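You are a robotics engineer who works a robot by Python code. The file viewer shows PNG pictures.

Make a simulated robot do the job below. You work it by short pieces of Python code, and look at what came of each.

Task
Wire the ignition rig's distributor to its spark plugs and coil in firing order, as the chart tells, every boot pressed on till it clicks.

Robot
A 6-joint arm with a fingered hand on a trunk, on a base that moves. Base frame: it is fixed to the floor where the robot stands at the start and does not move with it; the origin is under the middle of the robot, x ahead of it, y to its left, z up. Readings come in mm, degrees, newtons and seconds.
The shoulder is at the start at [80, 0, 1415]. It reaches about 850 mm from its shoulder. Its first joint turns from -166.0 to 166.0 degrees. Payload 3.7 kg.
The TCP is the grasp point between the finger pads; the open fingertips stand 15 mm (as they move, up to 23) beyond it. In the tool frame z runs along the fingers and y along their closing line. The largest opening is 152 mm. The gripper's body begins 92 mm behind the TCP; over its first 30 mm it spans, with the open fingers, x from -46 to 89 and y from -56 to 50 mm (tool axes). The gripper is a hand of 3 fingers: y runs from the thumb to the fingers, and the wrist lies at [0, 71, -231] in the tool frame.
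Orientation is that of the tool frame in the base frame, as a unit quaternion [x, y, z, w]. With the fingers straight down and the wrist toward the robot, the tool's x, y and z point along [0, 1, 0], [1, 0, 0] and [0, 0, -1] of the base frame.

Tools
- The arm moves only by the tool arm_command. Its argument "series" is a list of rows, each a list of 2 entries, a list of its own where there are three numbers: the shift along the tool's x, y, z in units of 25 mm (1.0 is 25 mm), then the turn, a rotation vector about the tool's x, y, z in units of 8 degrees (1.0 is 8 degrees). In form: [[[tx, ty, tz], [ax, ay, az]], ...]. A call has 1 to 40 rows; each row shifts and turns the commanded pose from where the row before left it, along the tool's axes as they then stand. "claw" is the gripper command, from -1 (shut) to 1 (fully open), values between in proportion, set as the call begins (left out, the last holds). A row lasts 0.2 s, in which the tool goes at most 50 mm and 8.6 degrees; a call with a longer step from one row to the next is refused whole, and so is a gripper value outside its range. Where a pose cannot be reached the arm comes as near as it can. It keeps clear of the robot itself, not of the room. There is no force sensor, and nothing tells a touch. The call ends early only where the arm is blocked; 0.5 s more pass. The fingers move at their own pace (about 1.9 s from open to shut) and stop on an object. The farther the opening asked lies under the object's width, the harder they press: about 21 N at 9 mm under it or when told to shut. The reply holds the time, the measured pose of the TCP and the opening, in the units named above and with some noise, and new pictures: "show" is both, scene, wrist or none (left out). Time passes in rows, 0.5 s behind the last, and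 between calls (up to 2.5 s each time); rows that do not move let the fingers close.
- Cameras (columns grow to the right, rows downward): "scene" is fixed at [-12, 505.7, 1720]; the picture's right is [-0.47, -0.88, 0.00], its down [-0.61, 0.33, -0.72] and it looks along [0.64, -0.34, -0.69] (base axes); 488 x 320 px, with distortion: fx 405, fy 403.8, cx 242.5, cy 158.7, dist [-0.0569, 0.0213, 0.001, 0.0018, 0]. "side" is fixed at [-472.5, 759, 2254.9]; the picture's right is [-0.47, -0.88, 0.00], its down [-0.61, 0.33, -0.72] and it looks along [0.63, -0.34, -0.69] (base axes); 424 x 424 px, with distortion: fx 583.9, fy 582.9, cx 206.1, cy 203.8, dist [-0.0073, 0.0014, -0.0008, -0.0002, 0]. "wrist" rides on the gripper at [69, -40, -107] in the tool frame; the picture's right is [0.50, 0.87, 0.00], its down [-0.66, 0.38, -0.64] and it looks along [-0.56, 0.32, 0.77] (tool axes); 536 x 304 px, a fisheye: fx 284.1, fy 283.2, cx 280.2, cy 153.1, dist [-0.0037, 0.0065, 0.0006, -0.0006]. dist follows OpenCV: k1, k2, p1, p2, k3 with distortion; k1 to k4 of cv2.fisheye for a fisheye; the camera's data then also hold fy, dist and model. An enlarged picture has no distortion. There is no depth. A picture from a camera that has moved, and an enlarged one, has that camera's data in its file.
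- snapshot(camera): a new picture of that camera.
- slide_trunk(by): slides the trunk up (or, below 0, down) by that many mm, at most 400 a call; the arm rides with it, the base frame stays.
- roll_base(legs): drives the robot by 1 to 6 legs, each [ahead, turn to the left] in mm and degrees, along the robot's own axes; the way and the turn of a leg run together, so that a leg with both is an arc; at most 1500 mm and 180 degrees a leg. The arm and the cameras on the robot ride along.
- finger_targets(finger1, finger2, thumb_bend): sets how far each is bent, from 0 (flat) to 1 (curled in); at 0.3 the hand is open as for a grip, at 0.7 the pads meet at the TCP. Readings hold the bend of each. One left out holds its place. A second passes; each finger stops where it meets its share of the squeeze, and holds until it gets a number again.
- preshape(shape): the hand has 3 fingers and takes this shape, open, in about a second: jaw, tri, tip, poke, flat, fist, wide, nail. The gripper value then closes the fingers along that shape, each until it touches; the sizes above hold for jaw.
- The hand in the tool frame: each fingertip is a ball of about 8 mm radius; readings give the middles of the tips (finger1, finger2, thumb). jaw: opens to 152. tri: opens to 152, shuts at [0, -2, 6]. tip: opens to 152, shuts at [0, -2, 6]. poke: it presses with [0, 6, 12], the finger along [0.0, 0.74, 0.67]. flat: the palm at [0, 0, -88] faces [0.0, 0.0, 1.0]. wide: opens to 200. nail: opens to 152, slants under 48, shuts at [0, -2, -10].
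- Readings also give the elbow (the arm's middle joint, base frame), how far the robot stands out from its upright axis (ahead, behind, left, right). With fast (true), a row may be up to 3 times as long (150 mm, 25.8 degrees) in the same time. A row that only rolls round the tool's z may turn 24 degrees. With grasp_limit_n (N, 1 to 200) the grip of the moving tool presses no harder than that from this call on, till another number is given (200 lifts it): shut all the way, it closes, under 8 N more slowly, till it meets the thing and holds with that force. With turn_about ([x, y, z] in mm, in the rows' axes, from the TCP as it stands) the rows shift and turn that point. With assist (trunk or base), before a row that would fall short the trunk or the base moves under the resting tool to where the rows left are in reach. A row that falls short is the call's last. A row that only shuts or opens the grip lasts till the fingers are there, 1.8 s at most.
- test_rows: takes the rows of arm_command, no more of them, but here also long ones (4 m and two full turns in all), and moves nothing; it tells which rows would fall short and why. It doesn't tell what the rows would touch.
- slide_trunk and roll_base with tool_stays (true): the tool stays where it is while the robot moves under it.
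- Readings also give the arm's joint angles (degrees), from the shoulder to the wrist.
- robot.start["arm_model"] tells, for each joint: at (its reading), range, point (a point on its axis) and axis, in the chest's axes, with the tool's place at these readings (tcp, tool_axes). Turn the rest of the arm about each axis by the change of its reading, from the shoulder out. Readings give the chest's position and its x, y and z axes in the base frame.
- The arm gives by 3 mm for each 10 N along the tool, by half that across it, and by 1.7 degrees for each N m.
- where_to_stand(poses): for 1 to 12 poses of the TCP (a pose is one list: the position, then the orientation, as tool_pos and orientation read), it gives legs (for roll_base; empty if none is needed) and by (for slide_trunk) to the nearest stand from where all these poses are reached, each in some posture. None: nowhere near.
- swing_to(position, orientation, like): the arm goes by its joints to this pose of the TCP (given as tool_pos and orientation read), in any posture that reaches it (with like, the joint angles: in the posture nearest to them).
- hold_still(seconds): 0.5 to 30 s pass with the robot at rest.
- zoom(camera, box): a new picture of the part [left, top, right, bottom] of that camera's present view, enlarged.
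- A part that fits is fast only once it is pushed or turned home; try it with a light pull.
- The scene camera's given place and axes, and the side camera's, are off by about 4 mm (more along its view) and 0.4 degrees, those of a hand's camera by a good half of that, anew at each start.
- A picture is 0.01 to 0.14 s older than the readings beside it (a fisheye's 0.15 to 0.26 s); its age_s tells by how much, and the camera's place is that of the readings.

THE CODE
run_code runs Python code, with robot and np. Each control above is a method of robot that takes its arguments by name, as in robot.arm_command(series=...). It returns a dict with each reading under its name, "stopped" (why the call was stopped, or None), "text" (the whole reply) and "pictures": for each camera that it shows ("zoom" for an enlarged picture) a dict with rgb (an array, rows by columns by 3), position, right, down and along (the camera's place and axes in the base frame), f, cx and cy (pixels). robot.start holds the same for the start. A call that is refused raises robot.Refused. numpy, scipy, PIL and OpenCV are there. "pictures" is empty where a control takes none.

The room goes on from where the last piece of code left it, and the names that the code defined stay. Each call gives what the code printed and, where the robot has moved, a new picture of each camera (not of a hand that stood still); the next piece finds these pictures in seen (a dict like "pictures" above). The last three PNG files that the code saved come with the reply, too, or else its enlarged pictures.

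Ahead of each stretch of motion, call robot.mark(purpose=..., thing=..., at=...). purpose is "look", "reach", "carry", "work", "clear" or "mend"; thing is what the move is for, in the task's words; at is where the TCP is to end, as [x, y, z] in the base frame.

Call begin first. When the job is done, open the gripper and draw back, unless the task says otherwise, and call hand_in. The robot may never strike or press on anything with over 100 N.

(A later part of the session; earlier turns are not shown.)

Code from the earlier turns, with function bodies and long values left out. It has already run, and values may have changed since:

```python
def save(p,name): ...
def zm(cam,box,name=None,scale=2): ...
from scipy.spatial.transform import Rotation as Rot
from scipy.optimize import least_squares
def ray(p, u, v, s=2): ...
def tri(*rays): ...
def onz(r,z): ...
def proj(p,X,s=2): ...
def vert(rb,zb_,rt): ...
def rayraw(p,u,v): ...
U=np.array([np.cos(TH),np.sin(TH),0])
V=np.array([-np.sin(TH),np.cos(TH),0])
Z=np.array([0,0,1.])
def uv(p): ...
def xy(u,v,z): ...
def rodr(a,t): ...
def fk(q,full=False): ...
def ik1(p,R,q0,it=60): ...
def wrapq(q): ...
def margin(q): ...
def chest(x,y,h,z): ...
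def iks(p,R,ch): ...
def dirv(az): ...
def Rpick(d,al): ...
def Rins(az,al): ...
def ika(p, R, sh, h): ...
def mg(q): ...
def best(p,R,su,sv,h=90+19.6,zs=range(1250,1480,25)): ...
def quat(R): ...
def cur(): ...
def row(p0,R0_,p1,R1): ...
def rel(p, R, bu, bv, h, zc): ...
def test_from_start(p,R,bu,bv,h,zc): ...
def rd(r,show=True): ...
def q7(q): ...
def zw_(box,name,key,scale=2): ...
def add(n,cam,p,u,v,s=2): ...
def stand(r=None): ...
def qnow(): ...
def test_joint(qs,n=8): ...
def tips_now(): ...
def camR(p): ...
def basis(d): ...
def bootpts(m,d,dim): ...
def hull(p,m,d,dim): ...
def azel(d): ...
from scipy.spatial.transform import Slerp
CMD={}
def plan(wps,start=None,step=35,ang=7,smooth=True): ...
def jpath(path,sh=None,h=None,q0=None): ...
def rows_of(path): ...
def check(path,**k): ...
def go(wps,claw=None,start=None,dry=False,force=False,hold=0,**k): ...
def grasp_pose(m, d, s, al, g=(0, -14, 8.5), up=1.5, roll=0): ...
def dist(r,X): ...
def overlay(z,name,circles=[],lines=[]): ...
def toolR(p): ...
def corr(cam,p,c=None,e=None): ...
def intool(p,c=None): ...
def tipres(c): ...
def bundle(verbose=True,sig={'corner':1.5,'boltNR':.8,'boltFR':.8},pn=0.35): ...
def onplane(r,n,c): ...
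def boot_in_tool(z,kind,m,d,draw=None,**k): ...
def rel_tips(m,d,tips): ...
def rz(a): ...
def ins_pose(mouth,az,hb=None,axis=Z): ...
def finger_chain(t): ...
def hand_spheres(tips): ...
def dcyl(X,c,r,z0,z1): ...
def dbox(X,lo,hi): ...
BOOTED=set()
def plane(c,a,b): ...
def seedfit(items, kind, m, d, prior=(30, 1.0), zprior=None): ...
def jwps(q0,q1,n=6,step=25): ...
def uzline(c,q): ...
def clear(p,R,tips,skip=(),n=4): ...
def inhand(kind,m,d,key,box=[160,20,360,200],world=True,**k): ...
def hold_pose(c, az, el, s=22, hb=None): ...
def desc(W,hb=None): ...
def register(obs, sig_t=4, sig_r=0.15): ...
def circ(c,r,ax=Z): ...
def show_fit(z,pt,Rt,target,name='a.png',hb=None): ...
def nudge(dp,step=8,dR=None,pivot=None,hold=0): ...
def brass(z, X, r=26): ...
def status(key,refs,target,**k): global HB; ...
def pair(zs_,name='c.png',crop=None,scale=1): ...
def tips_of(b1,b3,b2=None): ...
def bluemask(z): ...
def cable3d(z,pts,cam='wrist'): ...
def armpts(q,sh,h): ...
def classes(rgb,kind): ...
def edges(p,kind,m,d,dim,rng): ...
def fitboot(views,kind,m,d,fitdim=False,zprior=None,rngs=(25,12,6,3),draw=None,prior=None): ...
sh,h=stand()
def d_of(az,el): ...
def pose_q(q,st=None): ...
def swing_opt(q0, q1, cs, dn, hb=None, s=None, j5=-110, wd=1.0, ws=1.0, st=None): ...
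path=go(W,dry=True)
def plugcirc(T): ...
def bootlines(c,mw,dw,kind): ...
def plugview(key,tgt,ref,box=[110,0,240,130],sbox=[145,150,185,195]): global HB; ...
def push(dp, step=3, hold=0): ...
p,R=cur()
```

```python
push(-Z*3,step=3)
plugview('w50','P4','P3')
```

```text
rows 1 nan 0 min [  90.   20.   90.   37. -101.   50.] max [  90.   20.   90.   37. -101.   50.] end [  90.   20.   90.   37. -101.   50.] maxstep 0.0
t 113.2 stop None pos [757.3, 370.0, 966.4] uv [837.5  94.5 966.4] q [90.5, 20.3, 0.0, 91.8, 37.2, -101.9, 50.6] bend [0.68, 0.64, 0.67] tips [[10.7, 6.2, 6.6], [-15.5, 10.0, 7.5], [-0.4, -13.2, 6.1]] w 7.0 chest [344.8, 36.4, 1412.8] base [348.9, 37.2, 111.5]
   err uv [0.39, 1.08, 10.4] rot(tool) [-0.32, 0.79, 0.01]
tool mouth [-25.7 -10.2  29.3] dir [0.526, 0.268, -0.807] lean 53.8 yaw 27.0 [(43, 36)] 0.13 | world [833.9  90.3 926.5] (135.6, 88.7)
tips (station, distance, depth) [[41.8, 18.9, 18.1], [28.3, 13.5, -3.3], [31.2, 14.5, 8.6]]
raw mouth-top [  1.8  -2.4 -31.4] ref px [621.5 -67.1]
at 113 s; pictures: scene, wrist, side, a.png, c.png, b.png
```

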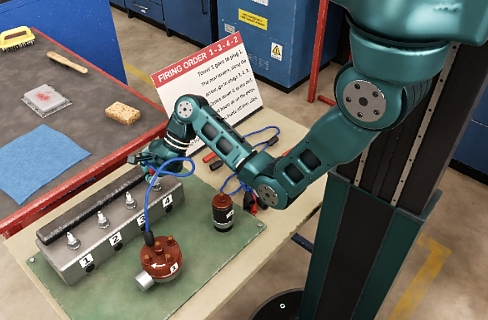

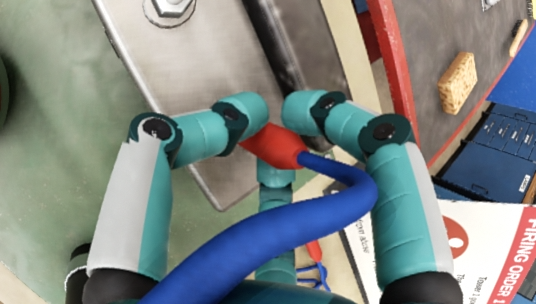

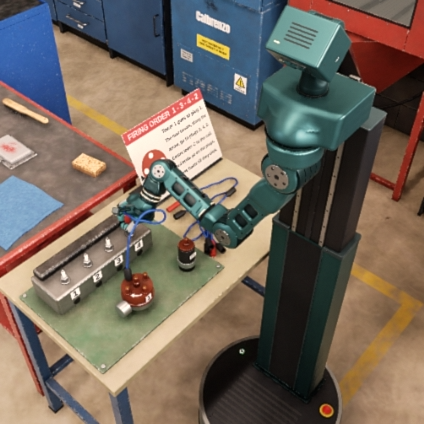

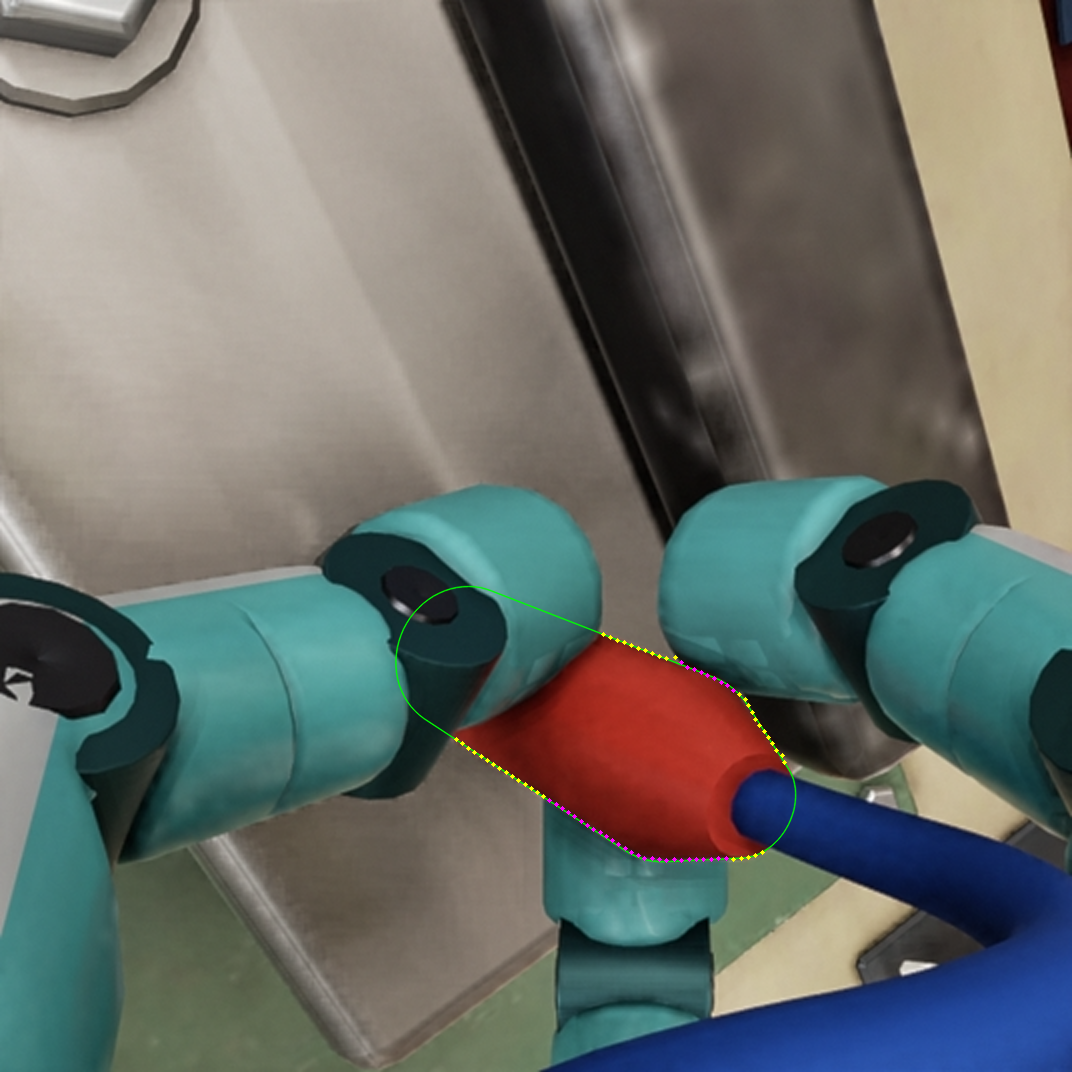

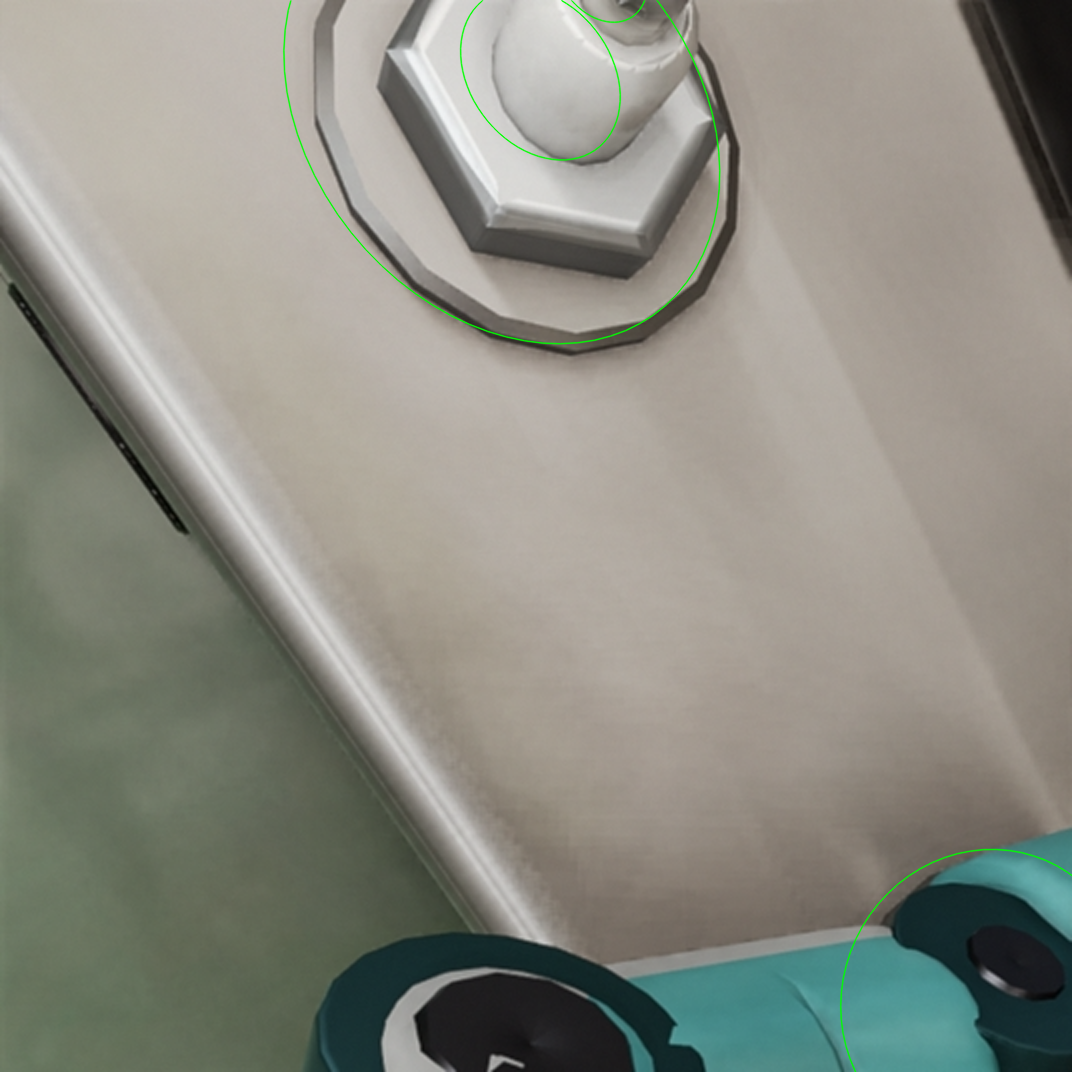

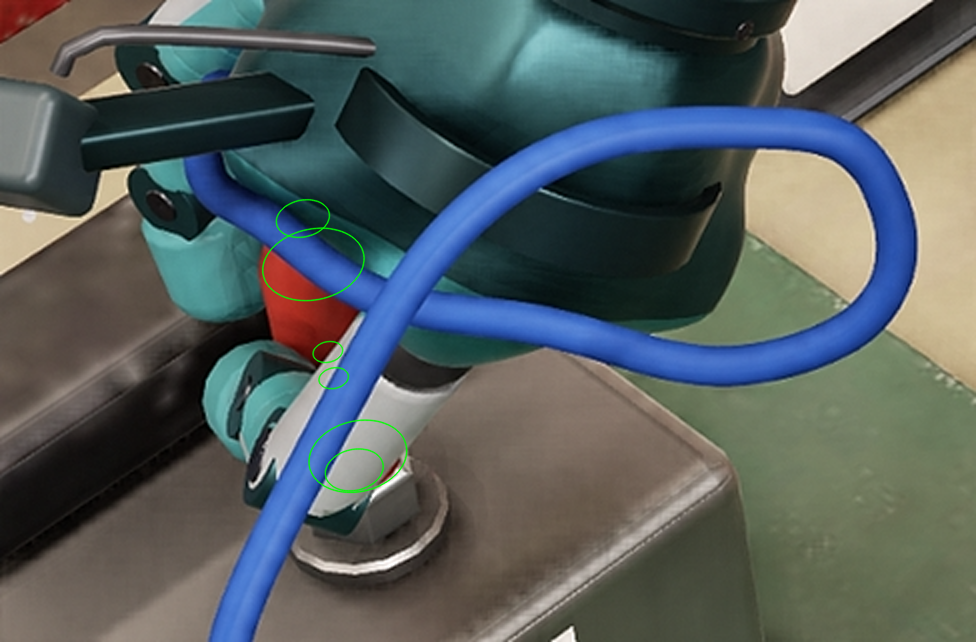

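```python
push(Z*14,step=5)
plugview('w51','P4','P3')
```

```text
rows 3 nan 0 min [  90.   20.   90.   37. -103.   50.] max [  90.   21.   92.   37. -101.   51.] end [  90.   21.   92.   37. -103.   51.] maxstep 1.0
t 114.0 stop None pos [757.1, 371.3, 969.0] uv [837.8  95.8 969. ] q [90.5, 20.6, 0.0, 92.6, 37.3, -103.4, 51.7] bend [0.68, 0.64, 0.67] tips [[10.7, 6.2, 6.6], [-16.5, 10.2, 7.5], [-0.3, -13.8, 6.4]] w 7.5 chest [348.4, 40.0, 1412.3] base [348.9, 37.2, 111.5]
   err uv [0.63, 2.38, -1.0] rot(tool) [0.2, -0.17, 0.09]
tool mouth [-26.  -10.6  31.2] dir [0.515, 0.26, -0.817] lean 54.8 yaw 26.8 [(43, 34)] 0.15 | world [834.2  91.7 927.4] (129.0, 88.8)
tips (station, distance, depth) [[43.4, 18.8, 17.9], [29.7, 14.3, -4.6], [32.7, 14.8, 8.5]]
raw mouth-top [  2.   -1.  -30.6] ref px [621.4 -27.1]
at 114 s; pictures: scene, wrist, side, a.png, c.png, b.png
```

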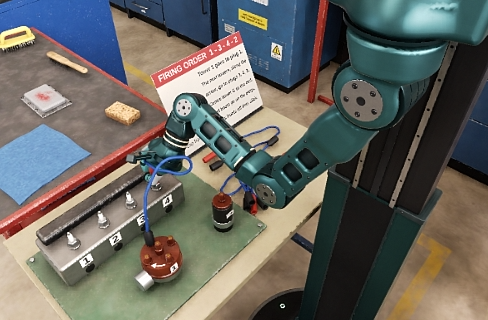

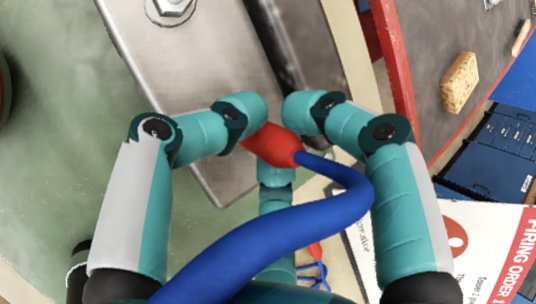

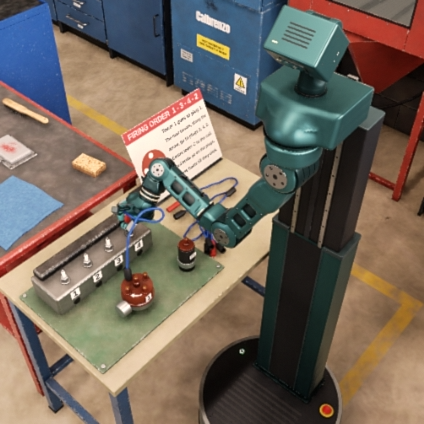

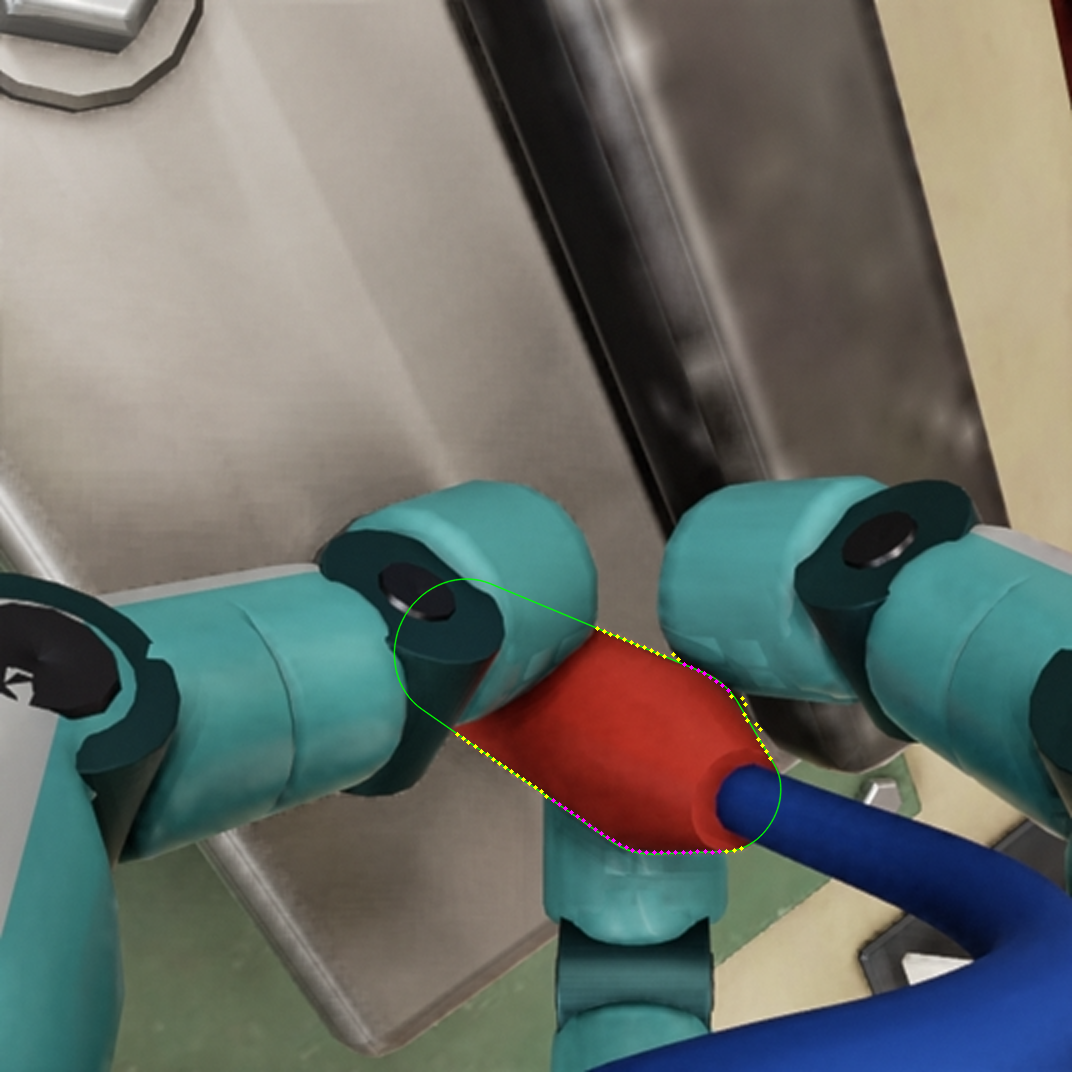

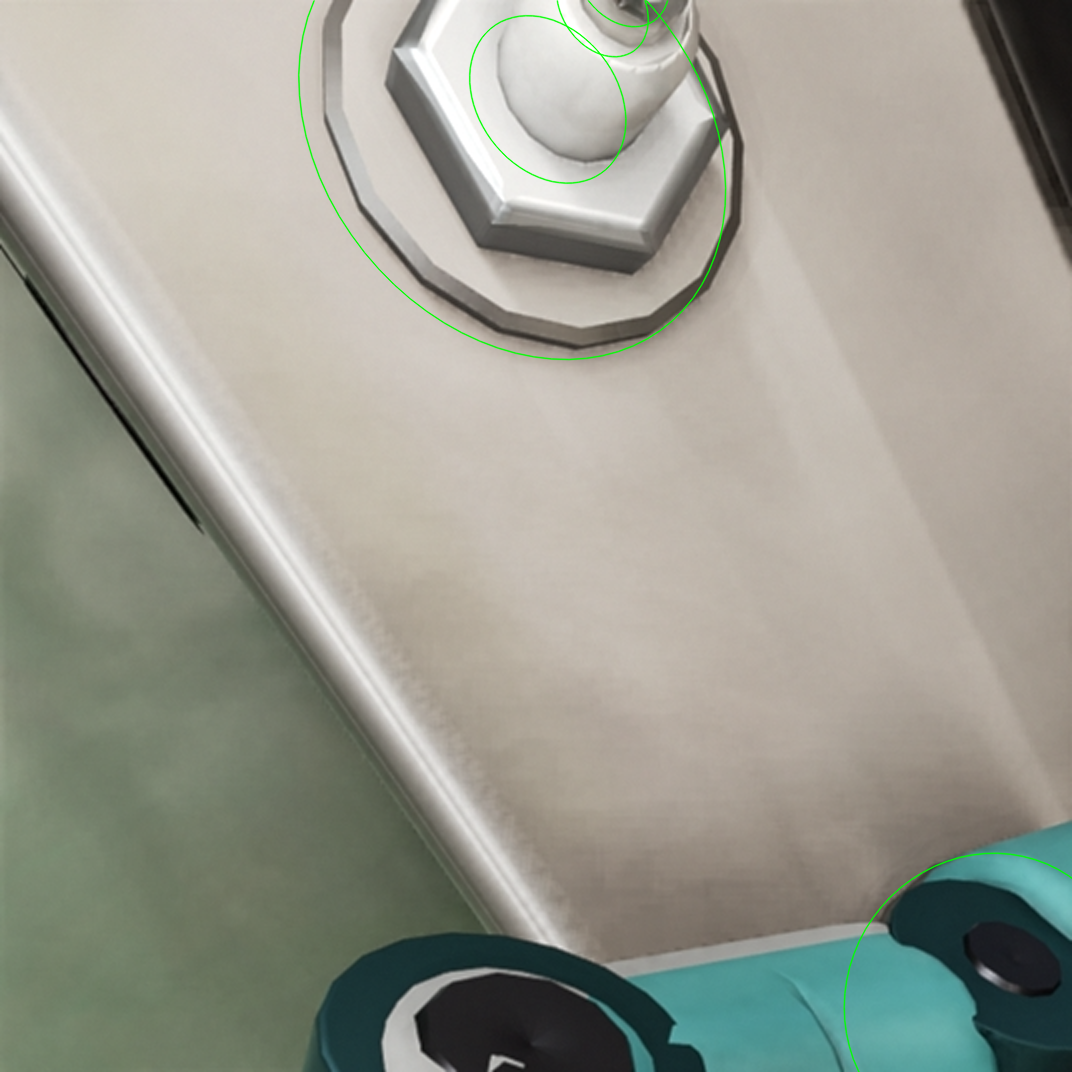

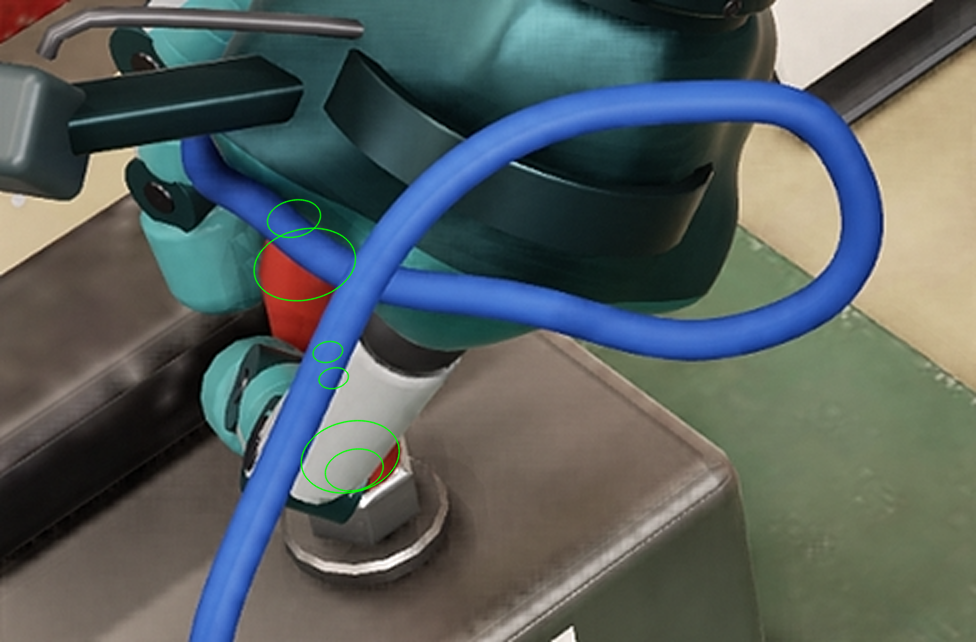

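```python
push(Z*2.5,step=3)
plugview('w52','P4','P3')
BOOTED.add('P4')
zp1=zm('scene',[200,115,310,225],'a.png'); zp2=zm('side',[160,170,260,270],'c.png')
```

```text
rows 1 nan 0 min [  91.   20.   93.   37. -104.   52.] max [  91.   20.   93.   37. -104.   52.] end [  91.   20.   93.   37. -104.   52.] maxstep 0.0
t 114.6 stop None pos [756.2, 370.2, 969.9] uv [836.6  95.1 969.9] q [90.6, 20.6, 0.0, 92.8, 37.4, -103.6, 51.8] bend [0.68, 0.63, 0.67] tips [[10.7, 6.2, 6.6], [-16.5, 10.2, 7.5], [-0.3, -13.8, 6.4]] w 8.0 chest [348.7, 40.3, 1412.5] base [348.9, 37.2, 111.5]
   err uv [-0.58, 1.64, -2.6] rot(tool) [0.2, -0.17, 0.09]
tool mouth [-26.7 -11.2  32.1] dir [0.51, 0.267, -0.818] lean 54.8 yaw 27.6 [(43, 33)] 0.15 | world [832.7  91.2 927. ] (146.0, 89.1)
tips (station, distance, depth) [[44.5, 19.1, 18.2], [31.0, 14.3, -4.4], [33.8, 14.9, 8.8]]
raw mouth-top [  0.5  -1.5 -30.9] ref px [630.9 -43.9]
at 115 s; pictures: scene, wrist, side, b.png, a.png, c.png
```

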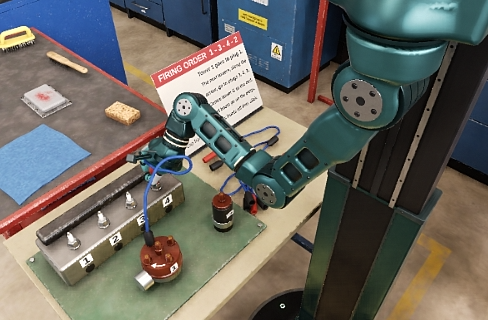

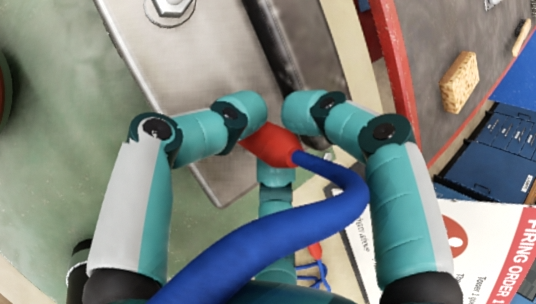

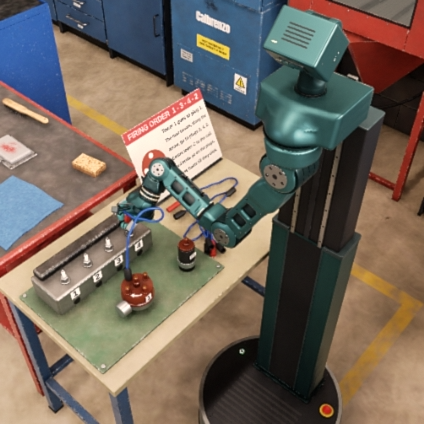

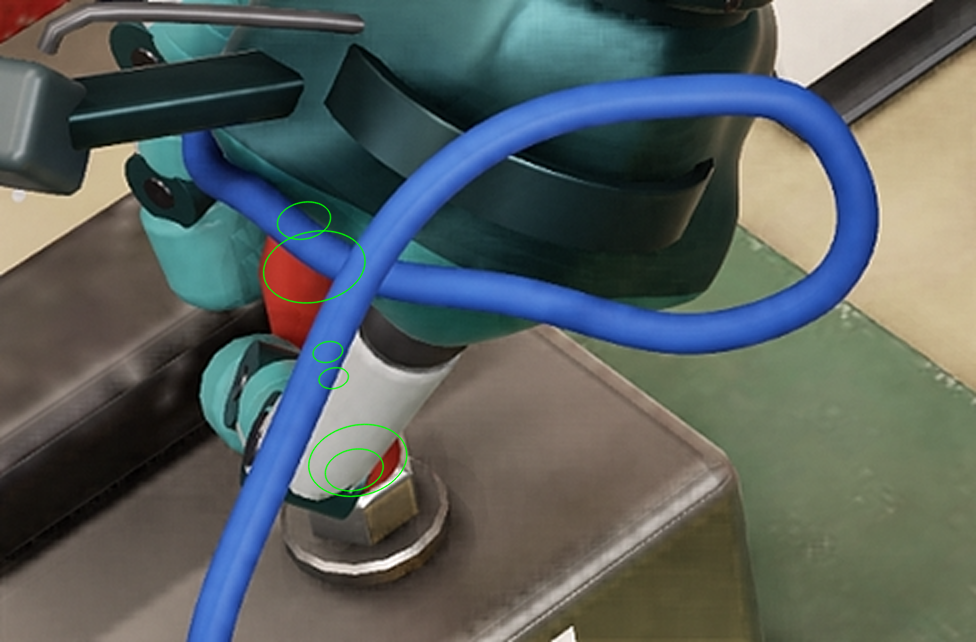

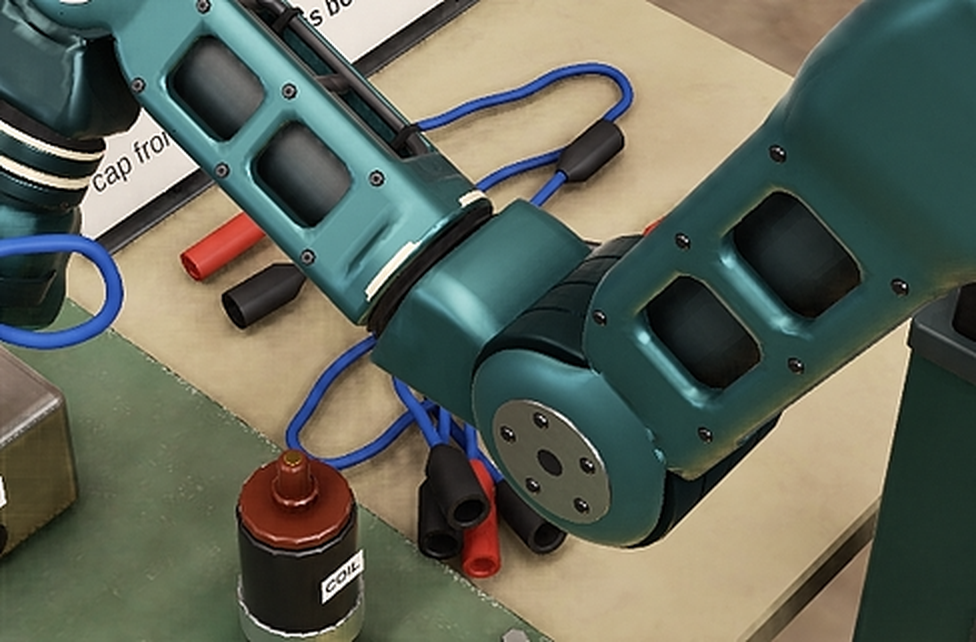

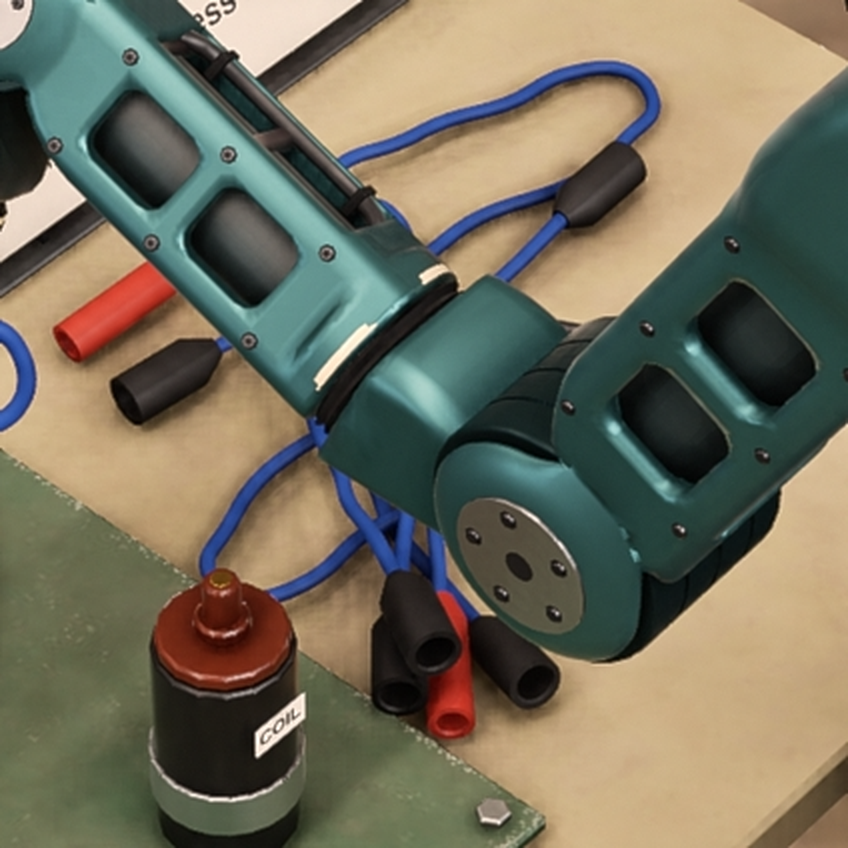

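```python
za=zm('scene',[235,185,275,220],'a.png'); zb=zm('side',[195,230,235,265],'b.png')
```

```text
at 115 s; pictures: a.png, b.png
```

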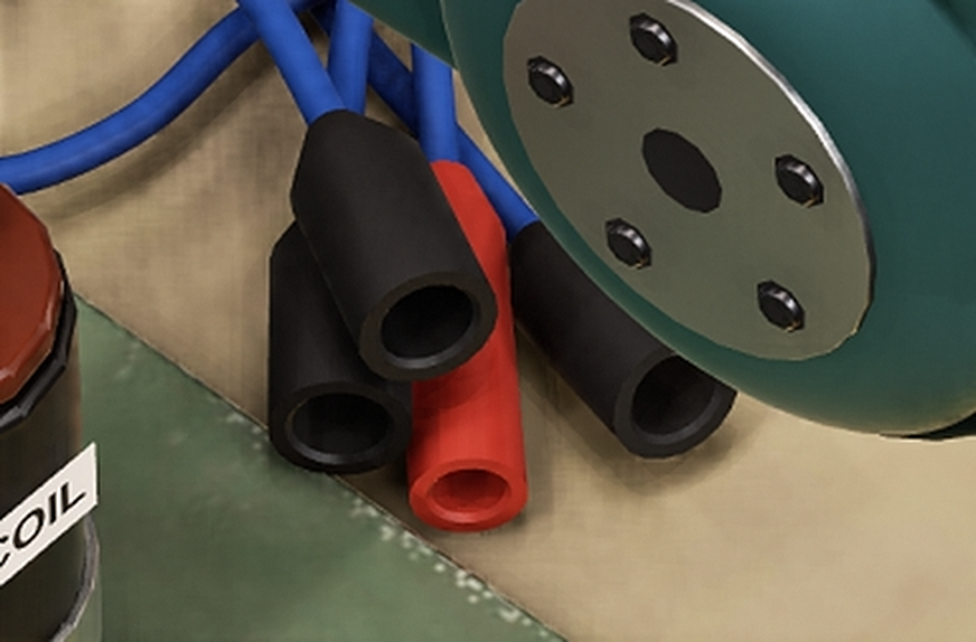

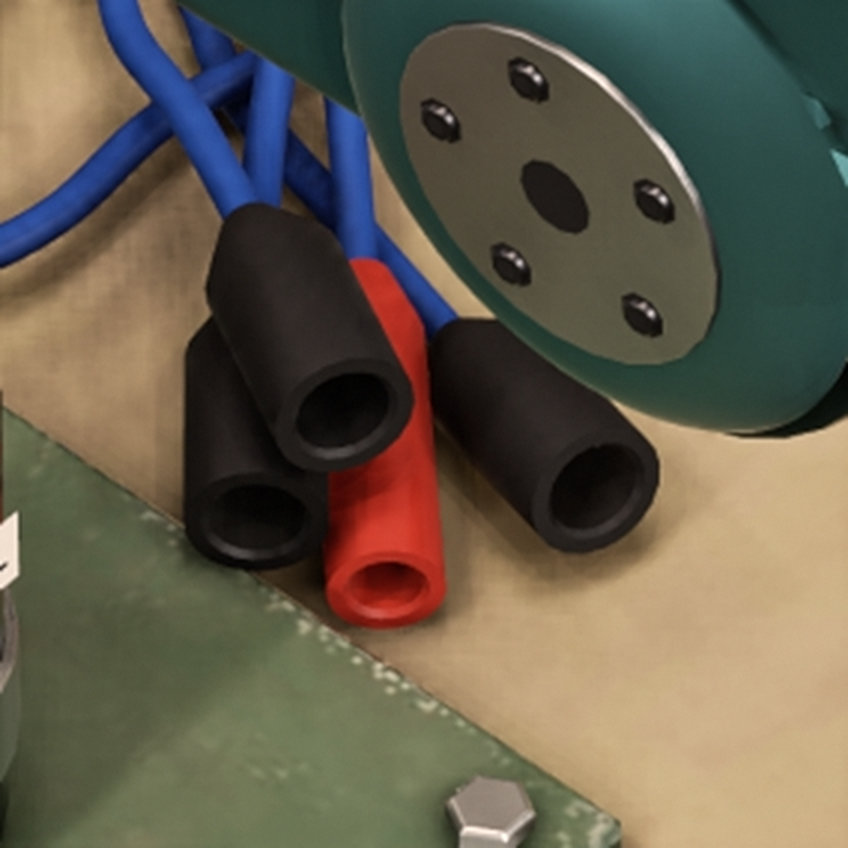

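```python
ca,cb=corr('scene',za),corr('side',zb)
BT={}
m0=onz(ray(ca,428,325),850)
BT['b1']=seedfit([(ca,[(292,205),(305,135),(420,145),(470,250),(495,315),(420,381),(362,350),(325,272)],(330,128),(428,325)),(cb,[(207,290),(220,228),(340,240),(385,340),(413,400),(335,472),(280,440)],(245,222),(345,415))],'k',m0,dirv(-15),zprior=(849,3,0.2))
m0=onz(ray(ca,340,425),830)
BT['b2']=seedfit([(ca,[(270,260),(270,350),(269,425),(335,473),(408,440)],None,(340,425)),(cb,[(186,350),(184,450),(186,520),(250,569),(325,530)],None,(256,520))],'k',m0,dirv(-45),zprior=(830.5,1,0.1))
m0=onz(ray(ca,468,494),828)
BT['dr']=seedfit([(ca,[(409,490),(468,532),(527,494),(515,330),(504,225),(470,170)],(440,175),(468,494)),(cb,[(327,590),(385,628),(445,590),(436,440),(425,325),(390,268)],(360,272),(386,588))],'r',m0,dirv(-40),zprior=(828.5,1,0.1))
m0=onz(ray(ca,675,405),830)
BT['dk']=seedfit([(ca,[(513,315),(570,385),(618,432),(665,456),(735,400)],None,(675,403)),(cb,[(430,410),(490,475),(538,530),(580,552),(659,475),(600,395)],(452,335),(595,490))],'k',m0,dirv(-5),zprior=(830,1,0.1))
for k,(m,d,e) in BT.items(): print(k,uv(m),azel(d),e)
m,d,_=BT['b1']
for dv in (0,-80,-140):
  for al in (25,32):
    p_,R_=grasp_pose(m,d,21.5,al,(0,-15.5,7),0); q=ika(p_,R_,sh+V*dv,h); print(dv,al,uv(p_).round(),q[0].round() if q else None,clear(p_,R_,tips_of(.686,.535)))
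```

```text
b1 [638.  -78.9 847.6] (-29.7, -5.3) 1.01
b2 [643.9 -65.4 831.2] (-48.4, -2.2) 0.65
dr [621.6 -70.1 828.1] (-45.0, 0.4) 0.49
dk [ 607.4 -102.6  834.1] (-20.3, -11.4) 1.49
0 25 [ 652. -105.  852.] [ 123.   27.   53.   42. -107.  103.] {'table': 13.9, 'board': 15.1, 'can': 51.4, 'coil': 69.4}
0 32 [ 653. -105.  851.] [ 123.   37.   31.   41. -102.  100.] {'table': 12.3, 'board': 15.0, 'can': 51.7, 'coil': 69.7}
-80 25 [ 652. -105.  852.] [ 113.   20.   66.   46. -104.  114.] {'table': 13.9, 'board': 15.1, 'can': 51.4, 'coil': 69.4}
-80 32 [ 653. -105.  851.] [ 113.   26.   52.   46. -103.  113.] {'table': 12.3, 'board': 15.0, 'can': 51.7, 'coil': 69.7}
-140 25 [ 652. -105.  852.] [105.  16.  72.  47. -99. 121.] {'table': 13.9, 'board': 15.1, 'can': 51.4, 'coil': 69.4}
-140 32 [ 653. -105.  851.] [ 106.   22.   59.   49. -100.  121.] {'table': 12.3, 'board': 15.0, 'can': 51.7, 'coil': 69.7}
at 115 s; pictures: none, as the robot has not moved
```

```python
p,R=cur()
m,d,_=BT['b1']; pg,Rg=grasp_pose(m,d,21.5,28,(0,-15.5,7),0)
for hz in (45,70): print(ika(pg+Z*hz,Rg,sh,h)[0].round())
tp=tips_of(.62,.535,.58)
p1=p+Z*30-R[:,2]*12; p2=xy(790,40,1050); R2=Slerp([0,1],Rot.from_matrix([R,Rg]))(0.2).as_matrix()
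W=[(p1,R,14),(p2,R2,25)]
path=go(W,dry=True); print([list(clear(a,b,tp,n=1,skip=('P4',)).items())[0] for a,b in path])
robot.mark(purpose='clear',thing='red boot on spark plug 4',at=p2.round().tolist())
rd(robot.finger_targets(finger1=0.62,finger2=0.58,thumb_bend=0.535))
go(W)
zm('scene',[120,120,330,290],'a.png'); zw_([0,0,536,304],'b.png','w53');
```

```text
[ 123.   28.   61.   45. -115.  112.]
[ 123.   27.   68.   47. -119.  116.]
rows 7 nan 0 min [  90.   20.   93.   37. -124.   52.] max [  97.   26.  107.   48. -104.   82.] end [  97.   26.  107.   48. -124.   82.] maxstep 7.0
TEST: would fall short: row 5, 6, 7 (row 5: joint 5 at its end (1 is at the shoulder); short by 8.0 mm and 2.0 degrees; no clear posture reaches the last pose from here; it does with the base -200.0 mm ahead and 0.0 to the left; it does with the tool turned by [10.0, -11.0, 2.0] degrees about the base axes; with assist the robot looks for a place from which the rows are in reach)
Traceback (most recent call last):
  File "code115", line 7, in <module>
    path=go(W,dry=True); print([list(clear(a,b,tp,n=1,skip=('P4',)).items())[0] for a,b in path])
                                                                                           ^^^^
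TypeError: 'NoneType' object is not iterable
at 115 s; pictures: scene, wrist, side
```

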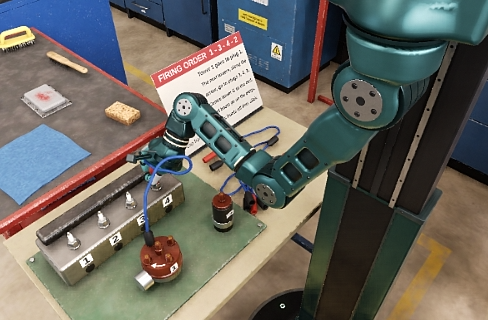

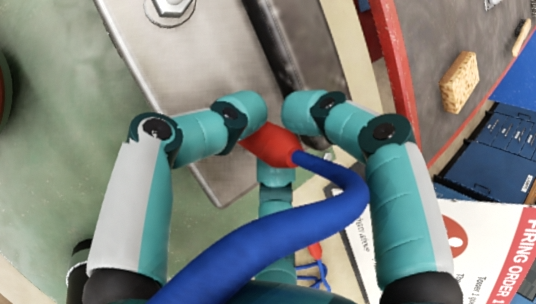

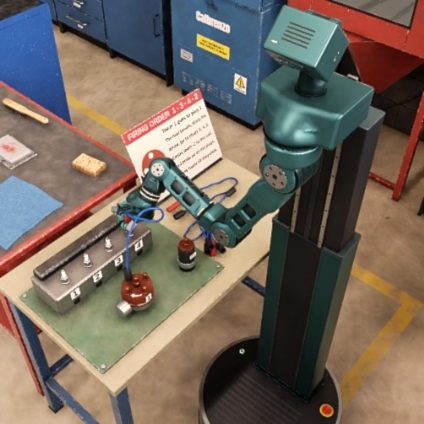

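```python
def feas(p,R,j5=-111,st=None,show=False,pivot=None):
    st=st or stand(); q=ika(p,R,*st); g=np.zeros(3) if pivot is None else np.array(pivot); c=p+R@g
    cand=[x for x in q if x[4]<60] or q
    q0=cand[0] if cand else qnow()
    def res(x):
        pp,RR=pose_q(x,st)
        return np.r_[(pp+RR@g-c),np.degrees(Rot.from_matrix(R.T@RR).as_rotvec())*0.2,5*max(0,j5-x[4]),5*max(0,x[4]-50),5*max(0,abs(x[5])-167),5*max(0,x[2]-143),5*max(0,x[0]-126),5*max(0,18-x[2])]
    x=least_squares(res,q0).x; pp,RR=pose_q(x,st)
    if np.degrees(Rot.from_matrix(R.T@RR).magnitude())<0.3: RR=R
    if show: print('feas',x.round(),'turned',round(np.degrees(Rot.from_matrix(R.T@RR).magnitude()),1),'z',azel(RR[:,2]))
    return c-RR@g,RR
p,R=cur()
p1=p+Z*30-R[:,2]*12; a=feas(xy(780,30,1035),R,show=True)
W=[(p1,R,14),(*a,25)]
path=go(W,dry=True); print([list(clear(a,b,tp,n=1,skip=('P4',)).items())[0] for a,b in path])
robot.mark(purpose='clear',thing='red boot on spark plug 4',at=W[-1][0].round().tolist())
rd(robot.finger_targets(finger1=0.62,finger2=0.58,thumb_bend=0.535))
go(W)
zm('scene',[120,120,330,290],'a.png'); zw_([0,0,536,304],'b.png','w53');
```

```text
feas [ 101.    9.  120.   43. -111.   55.] turned 10.9 z (7.1, -45.1)
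rows 7 nan 0 min [  90.    9.   93.   37. -111.   52.] max [ 101.   21.  120.   43. -104.   57.] end [ 101.    9.  120.   43. -111.   55.] maxstep 5.0
[('P4hex', 23.8), ('P4hex', 35.5), ('chart', 44.0), ('chart', 44.0), ('chart', 44.0), ('chart', 44.0), ('chart', 44.0), ('chart', 44.0)]
t 115.7 stop None pos [757.0, 368.0, 973.0] uv [836.6  92.7 973. ] q [90.6, 20.7, 0.0, 93.0, 37.5, -103.7, 51.9] bend [0.62, 0.57, 0.53] tips [[20.6, 10.9, 6.5], [-28.0, 16.3, 6.5], [-0.4, -39.9, 5.9]] w 40.4 chest [347.6, 39.3, 1413.6] base [348.9, 37.2, 111.5]
rows 7 nan 0 min [  91.    9.   93.   38. -111.   52.] max [ 101.   21.  120.   43. -104.   57.] end [ 101.    9.  120.   43. -111.   55.] maxstep 5.0
t 117.7 stop None pos [723.3, 292.1, 1035.6] uv [ 779.4   32.5 1035.6] q [100.7, 9.5, 0.0, 120.1, 43.1, -110.8, 54.9] bend [0.62, 0.57, 0.53] tips [[19.8, 11.1, 5.8], [-28.0, 16.3, 6.5], [-0.4, -39.9, 5.9]] w 40.6 chest [347.7, 39.7, 1413.6] base [348.9, 37.2, 111.5]
   err uv [-0.62, 2.54, 0.6] rot(tool) [0.15, 0.24, -0.32]
at 118 s; pictures: scene, wrist, side, a.png, b.png
```

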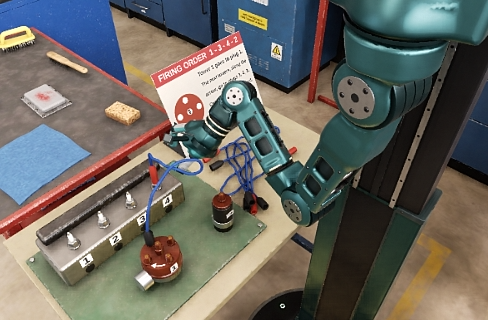

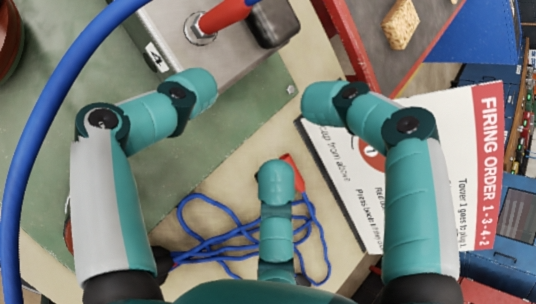

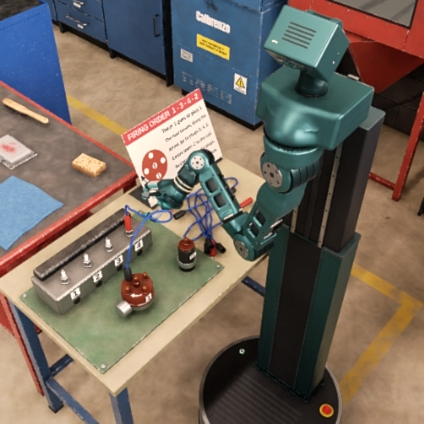

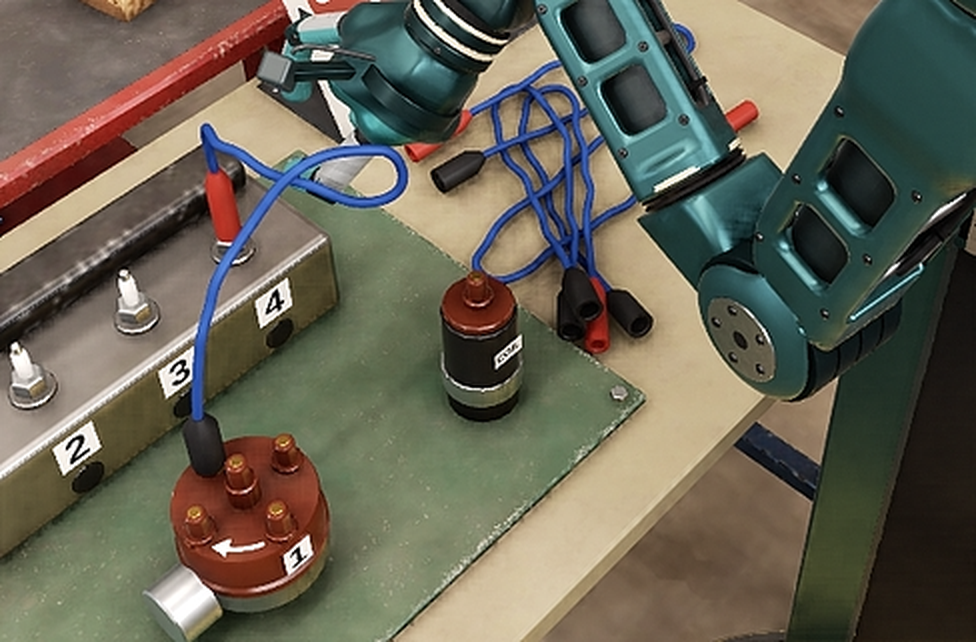

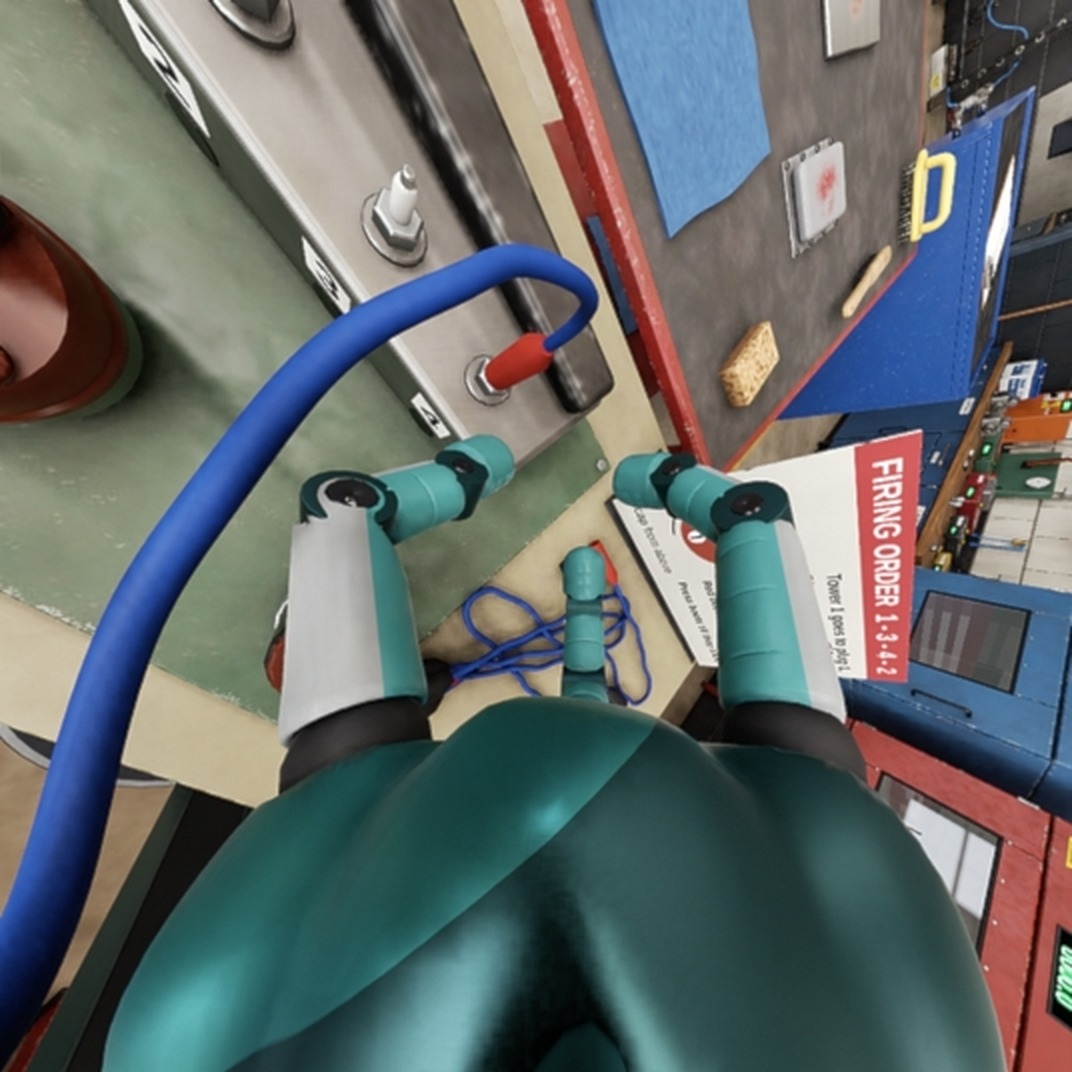

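```python
zm('scene',[205,130,275,200],'a.png'); zm('side',[170,180,235,245],'b.png'); zw_([165,170,345,304],'c.png','w54');
```

```text
at 118 s; pictures: a.png, b.png, c.png
```

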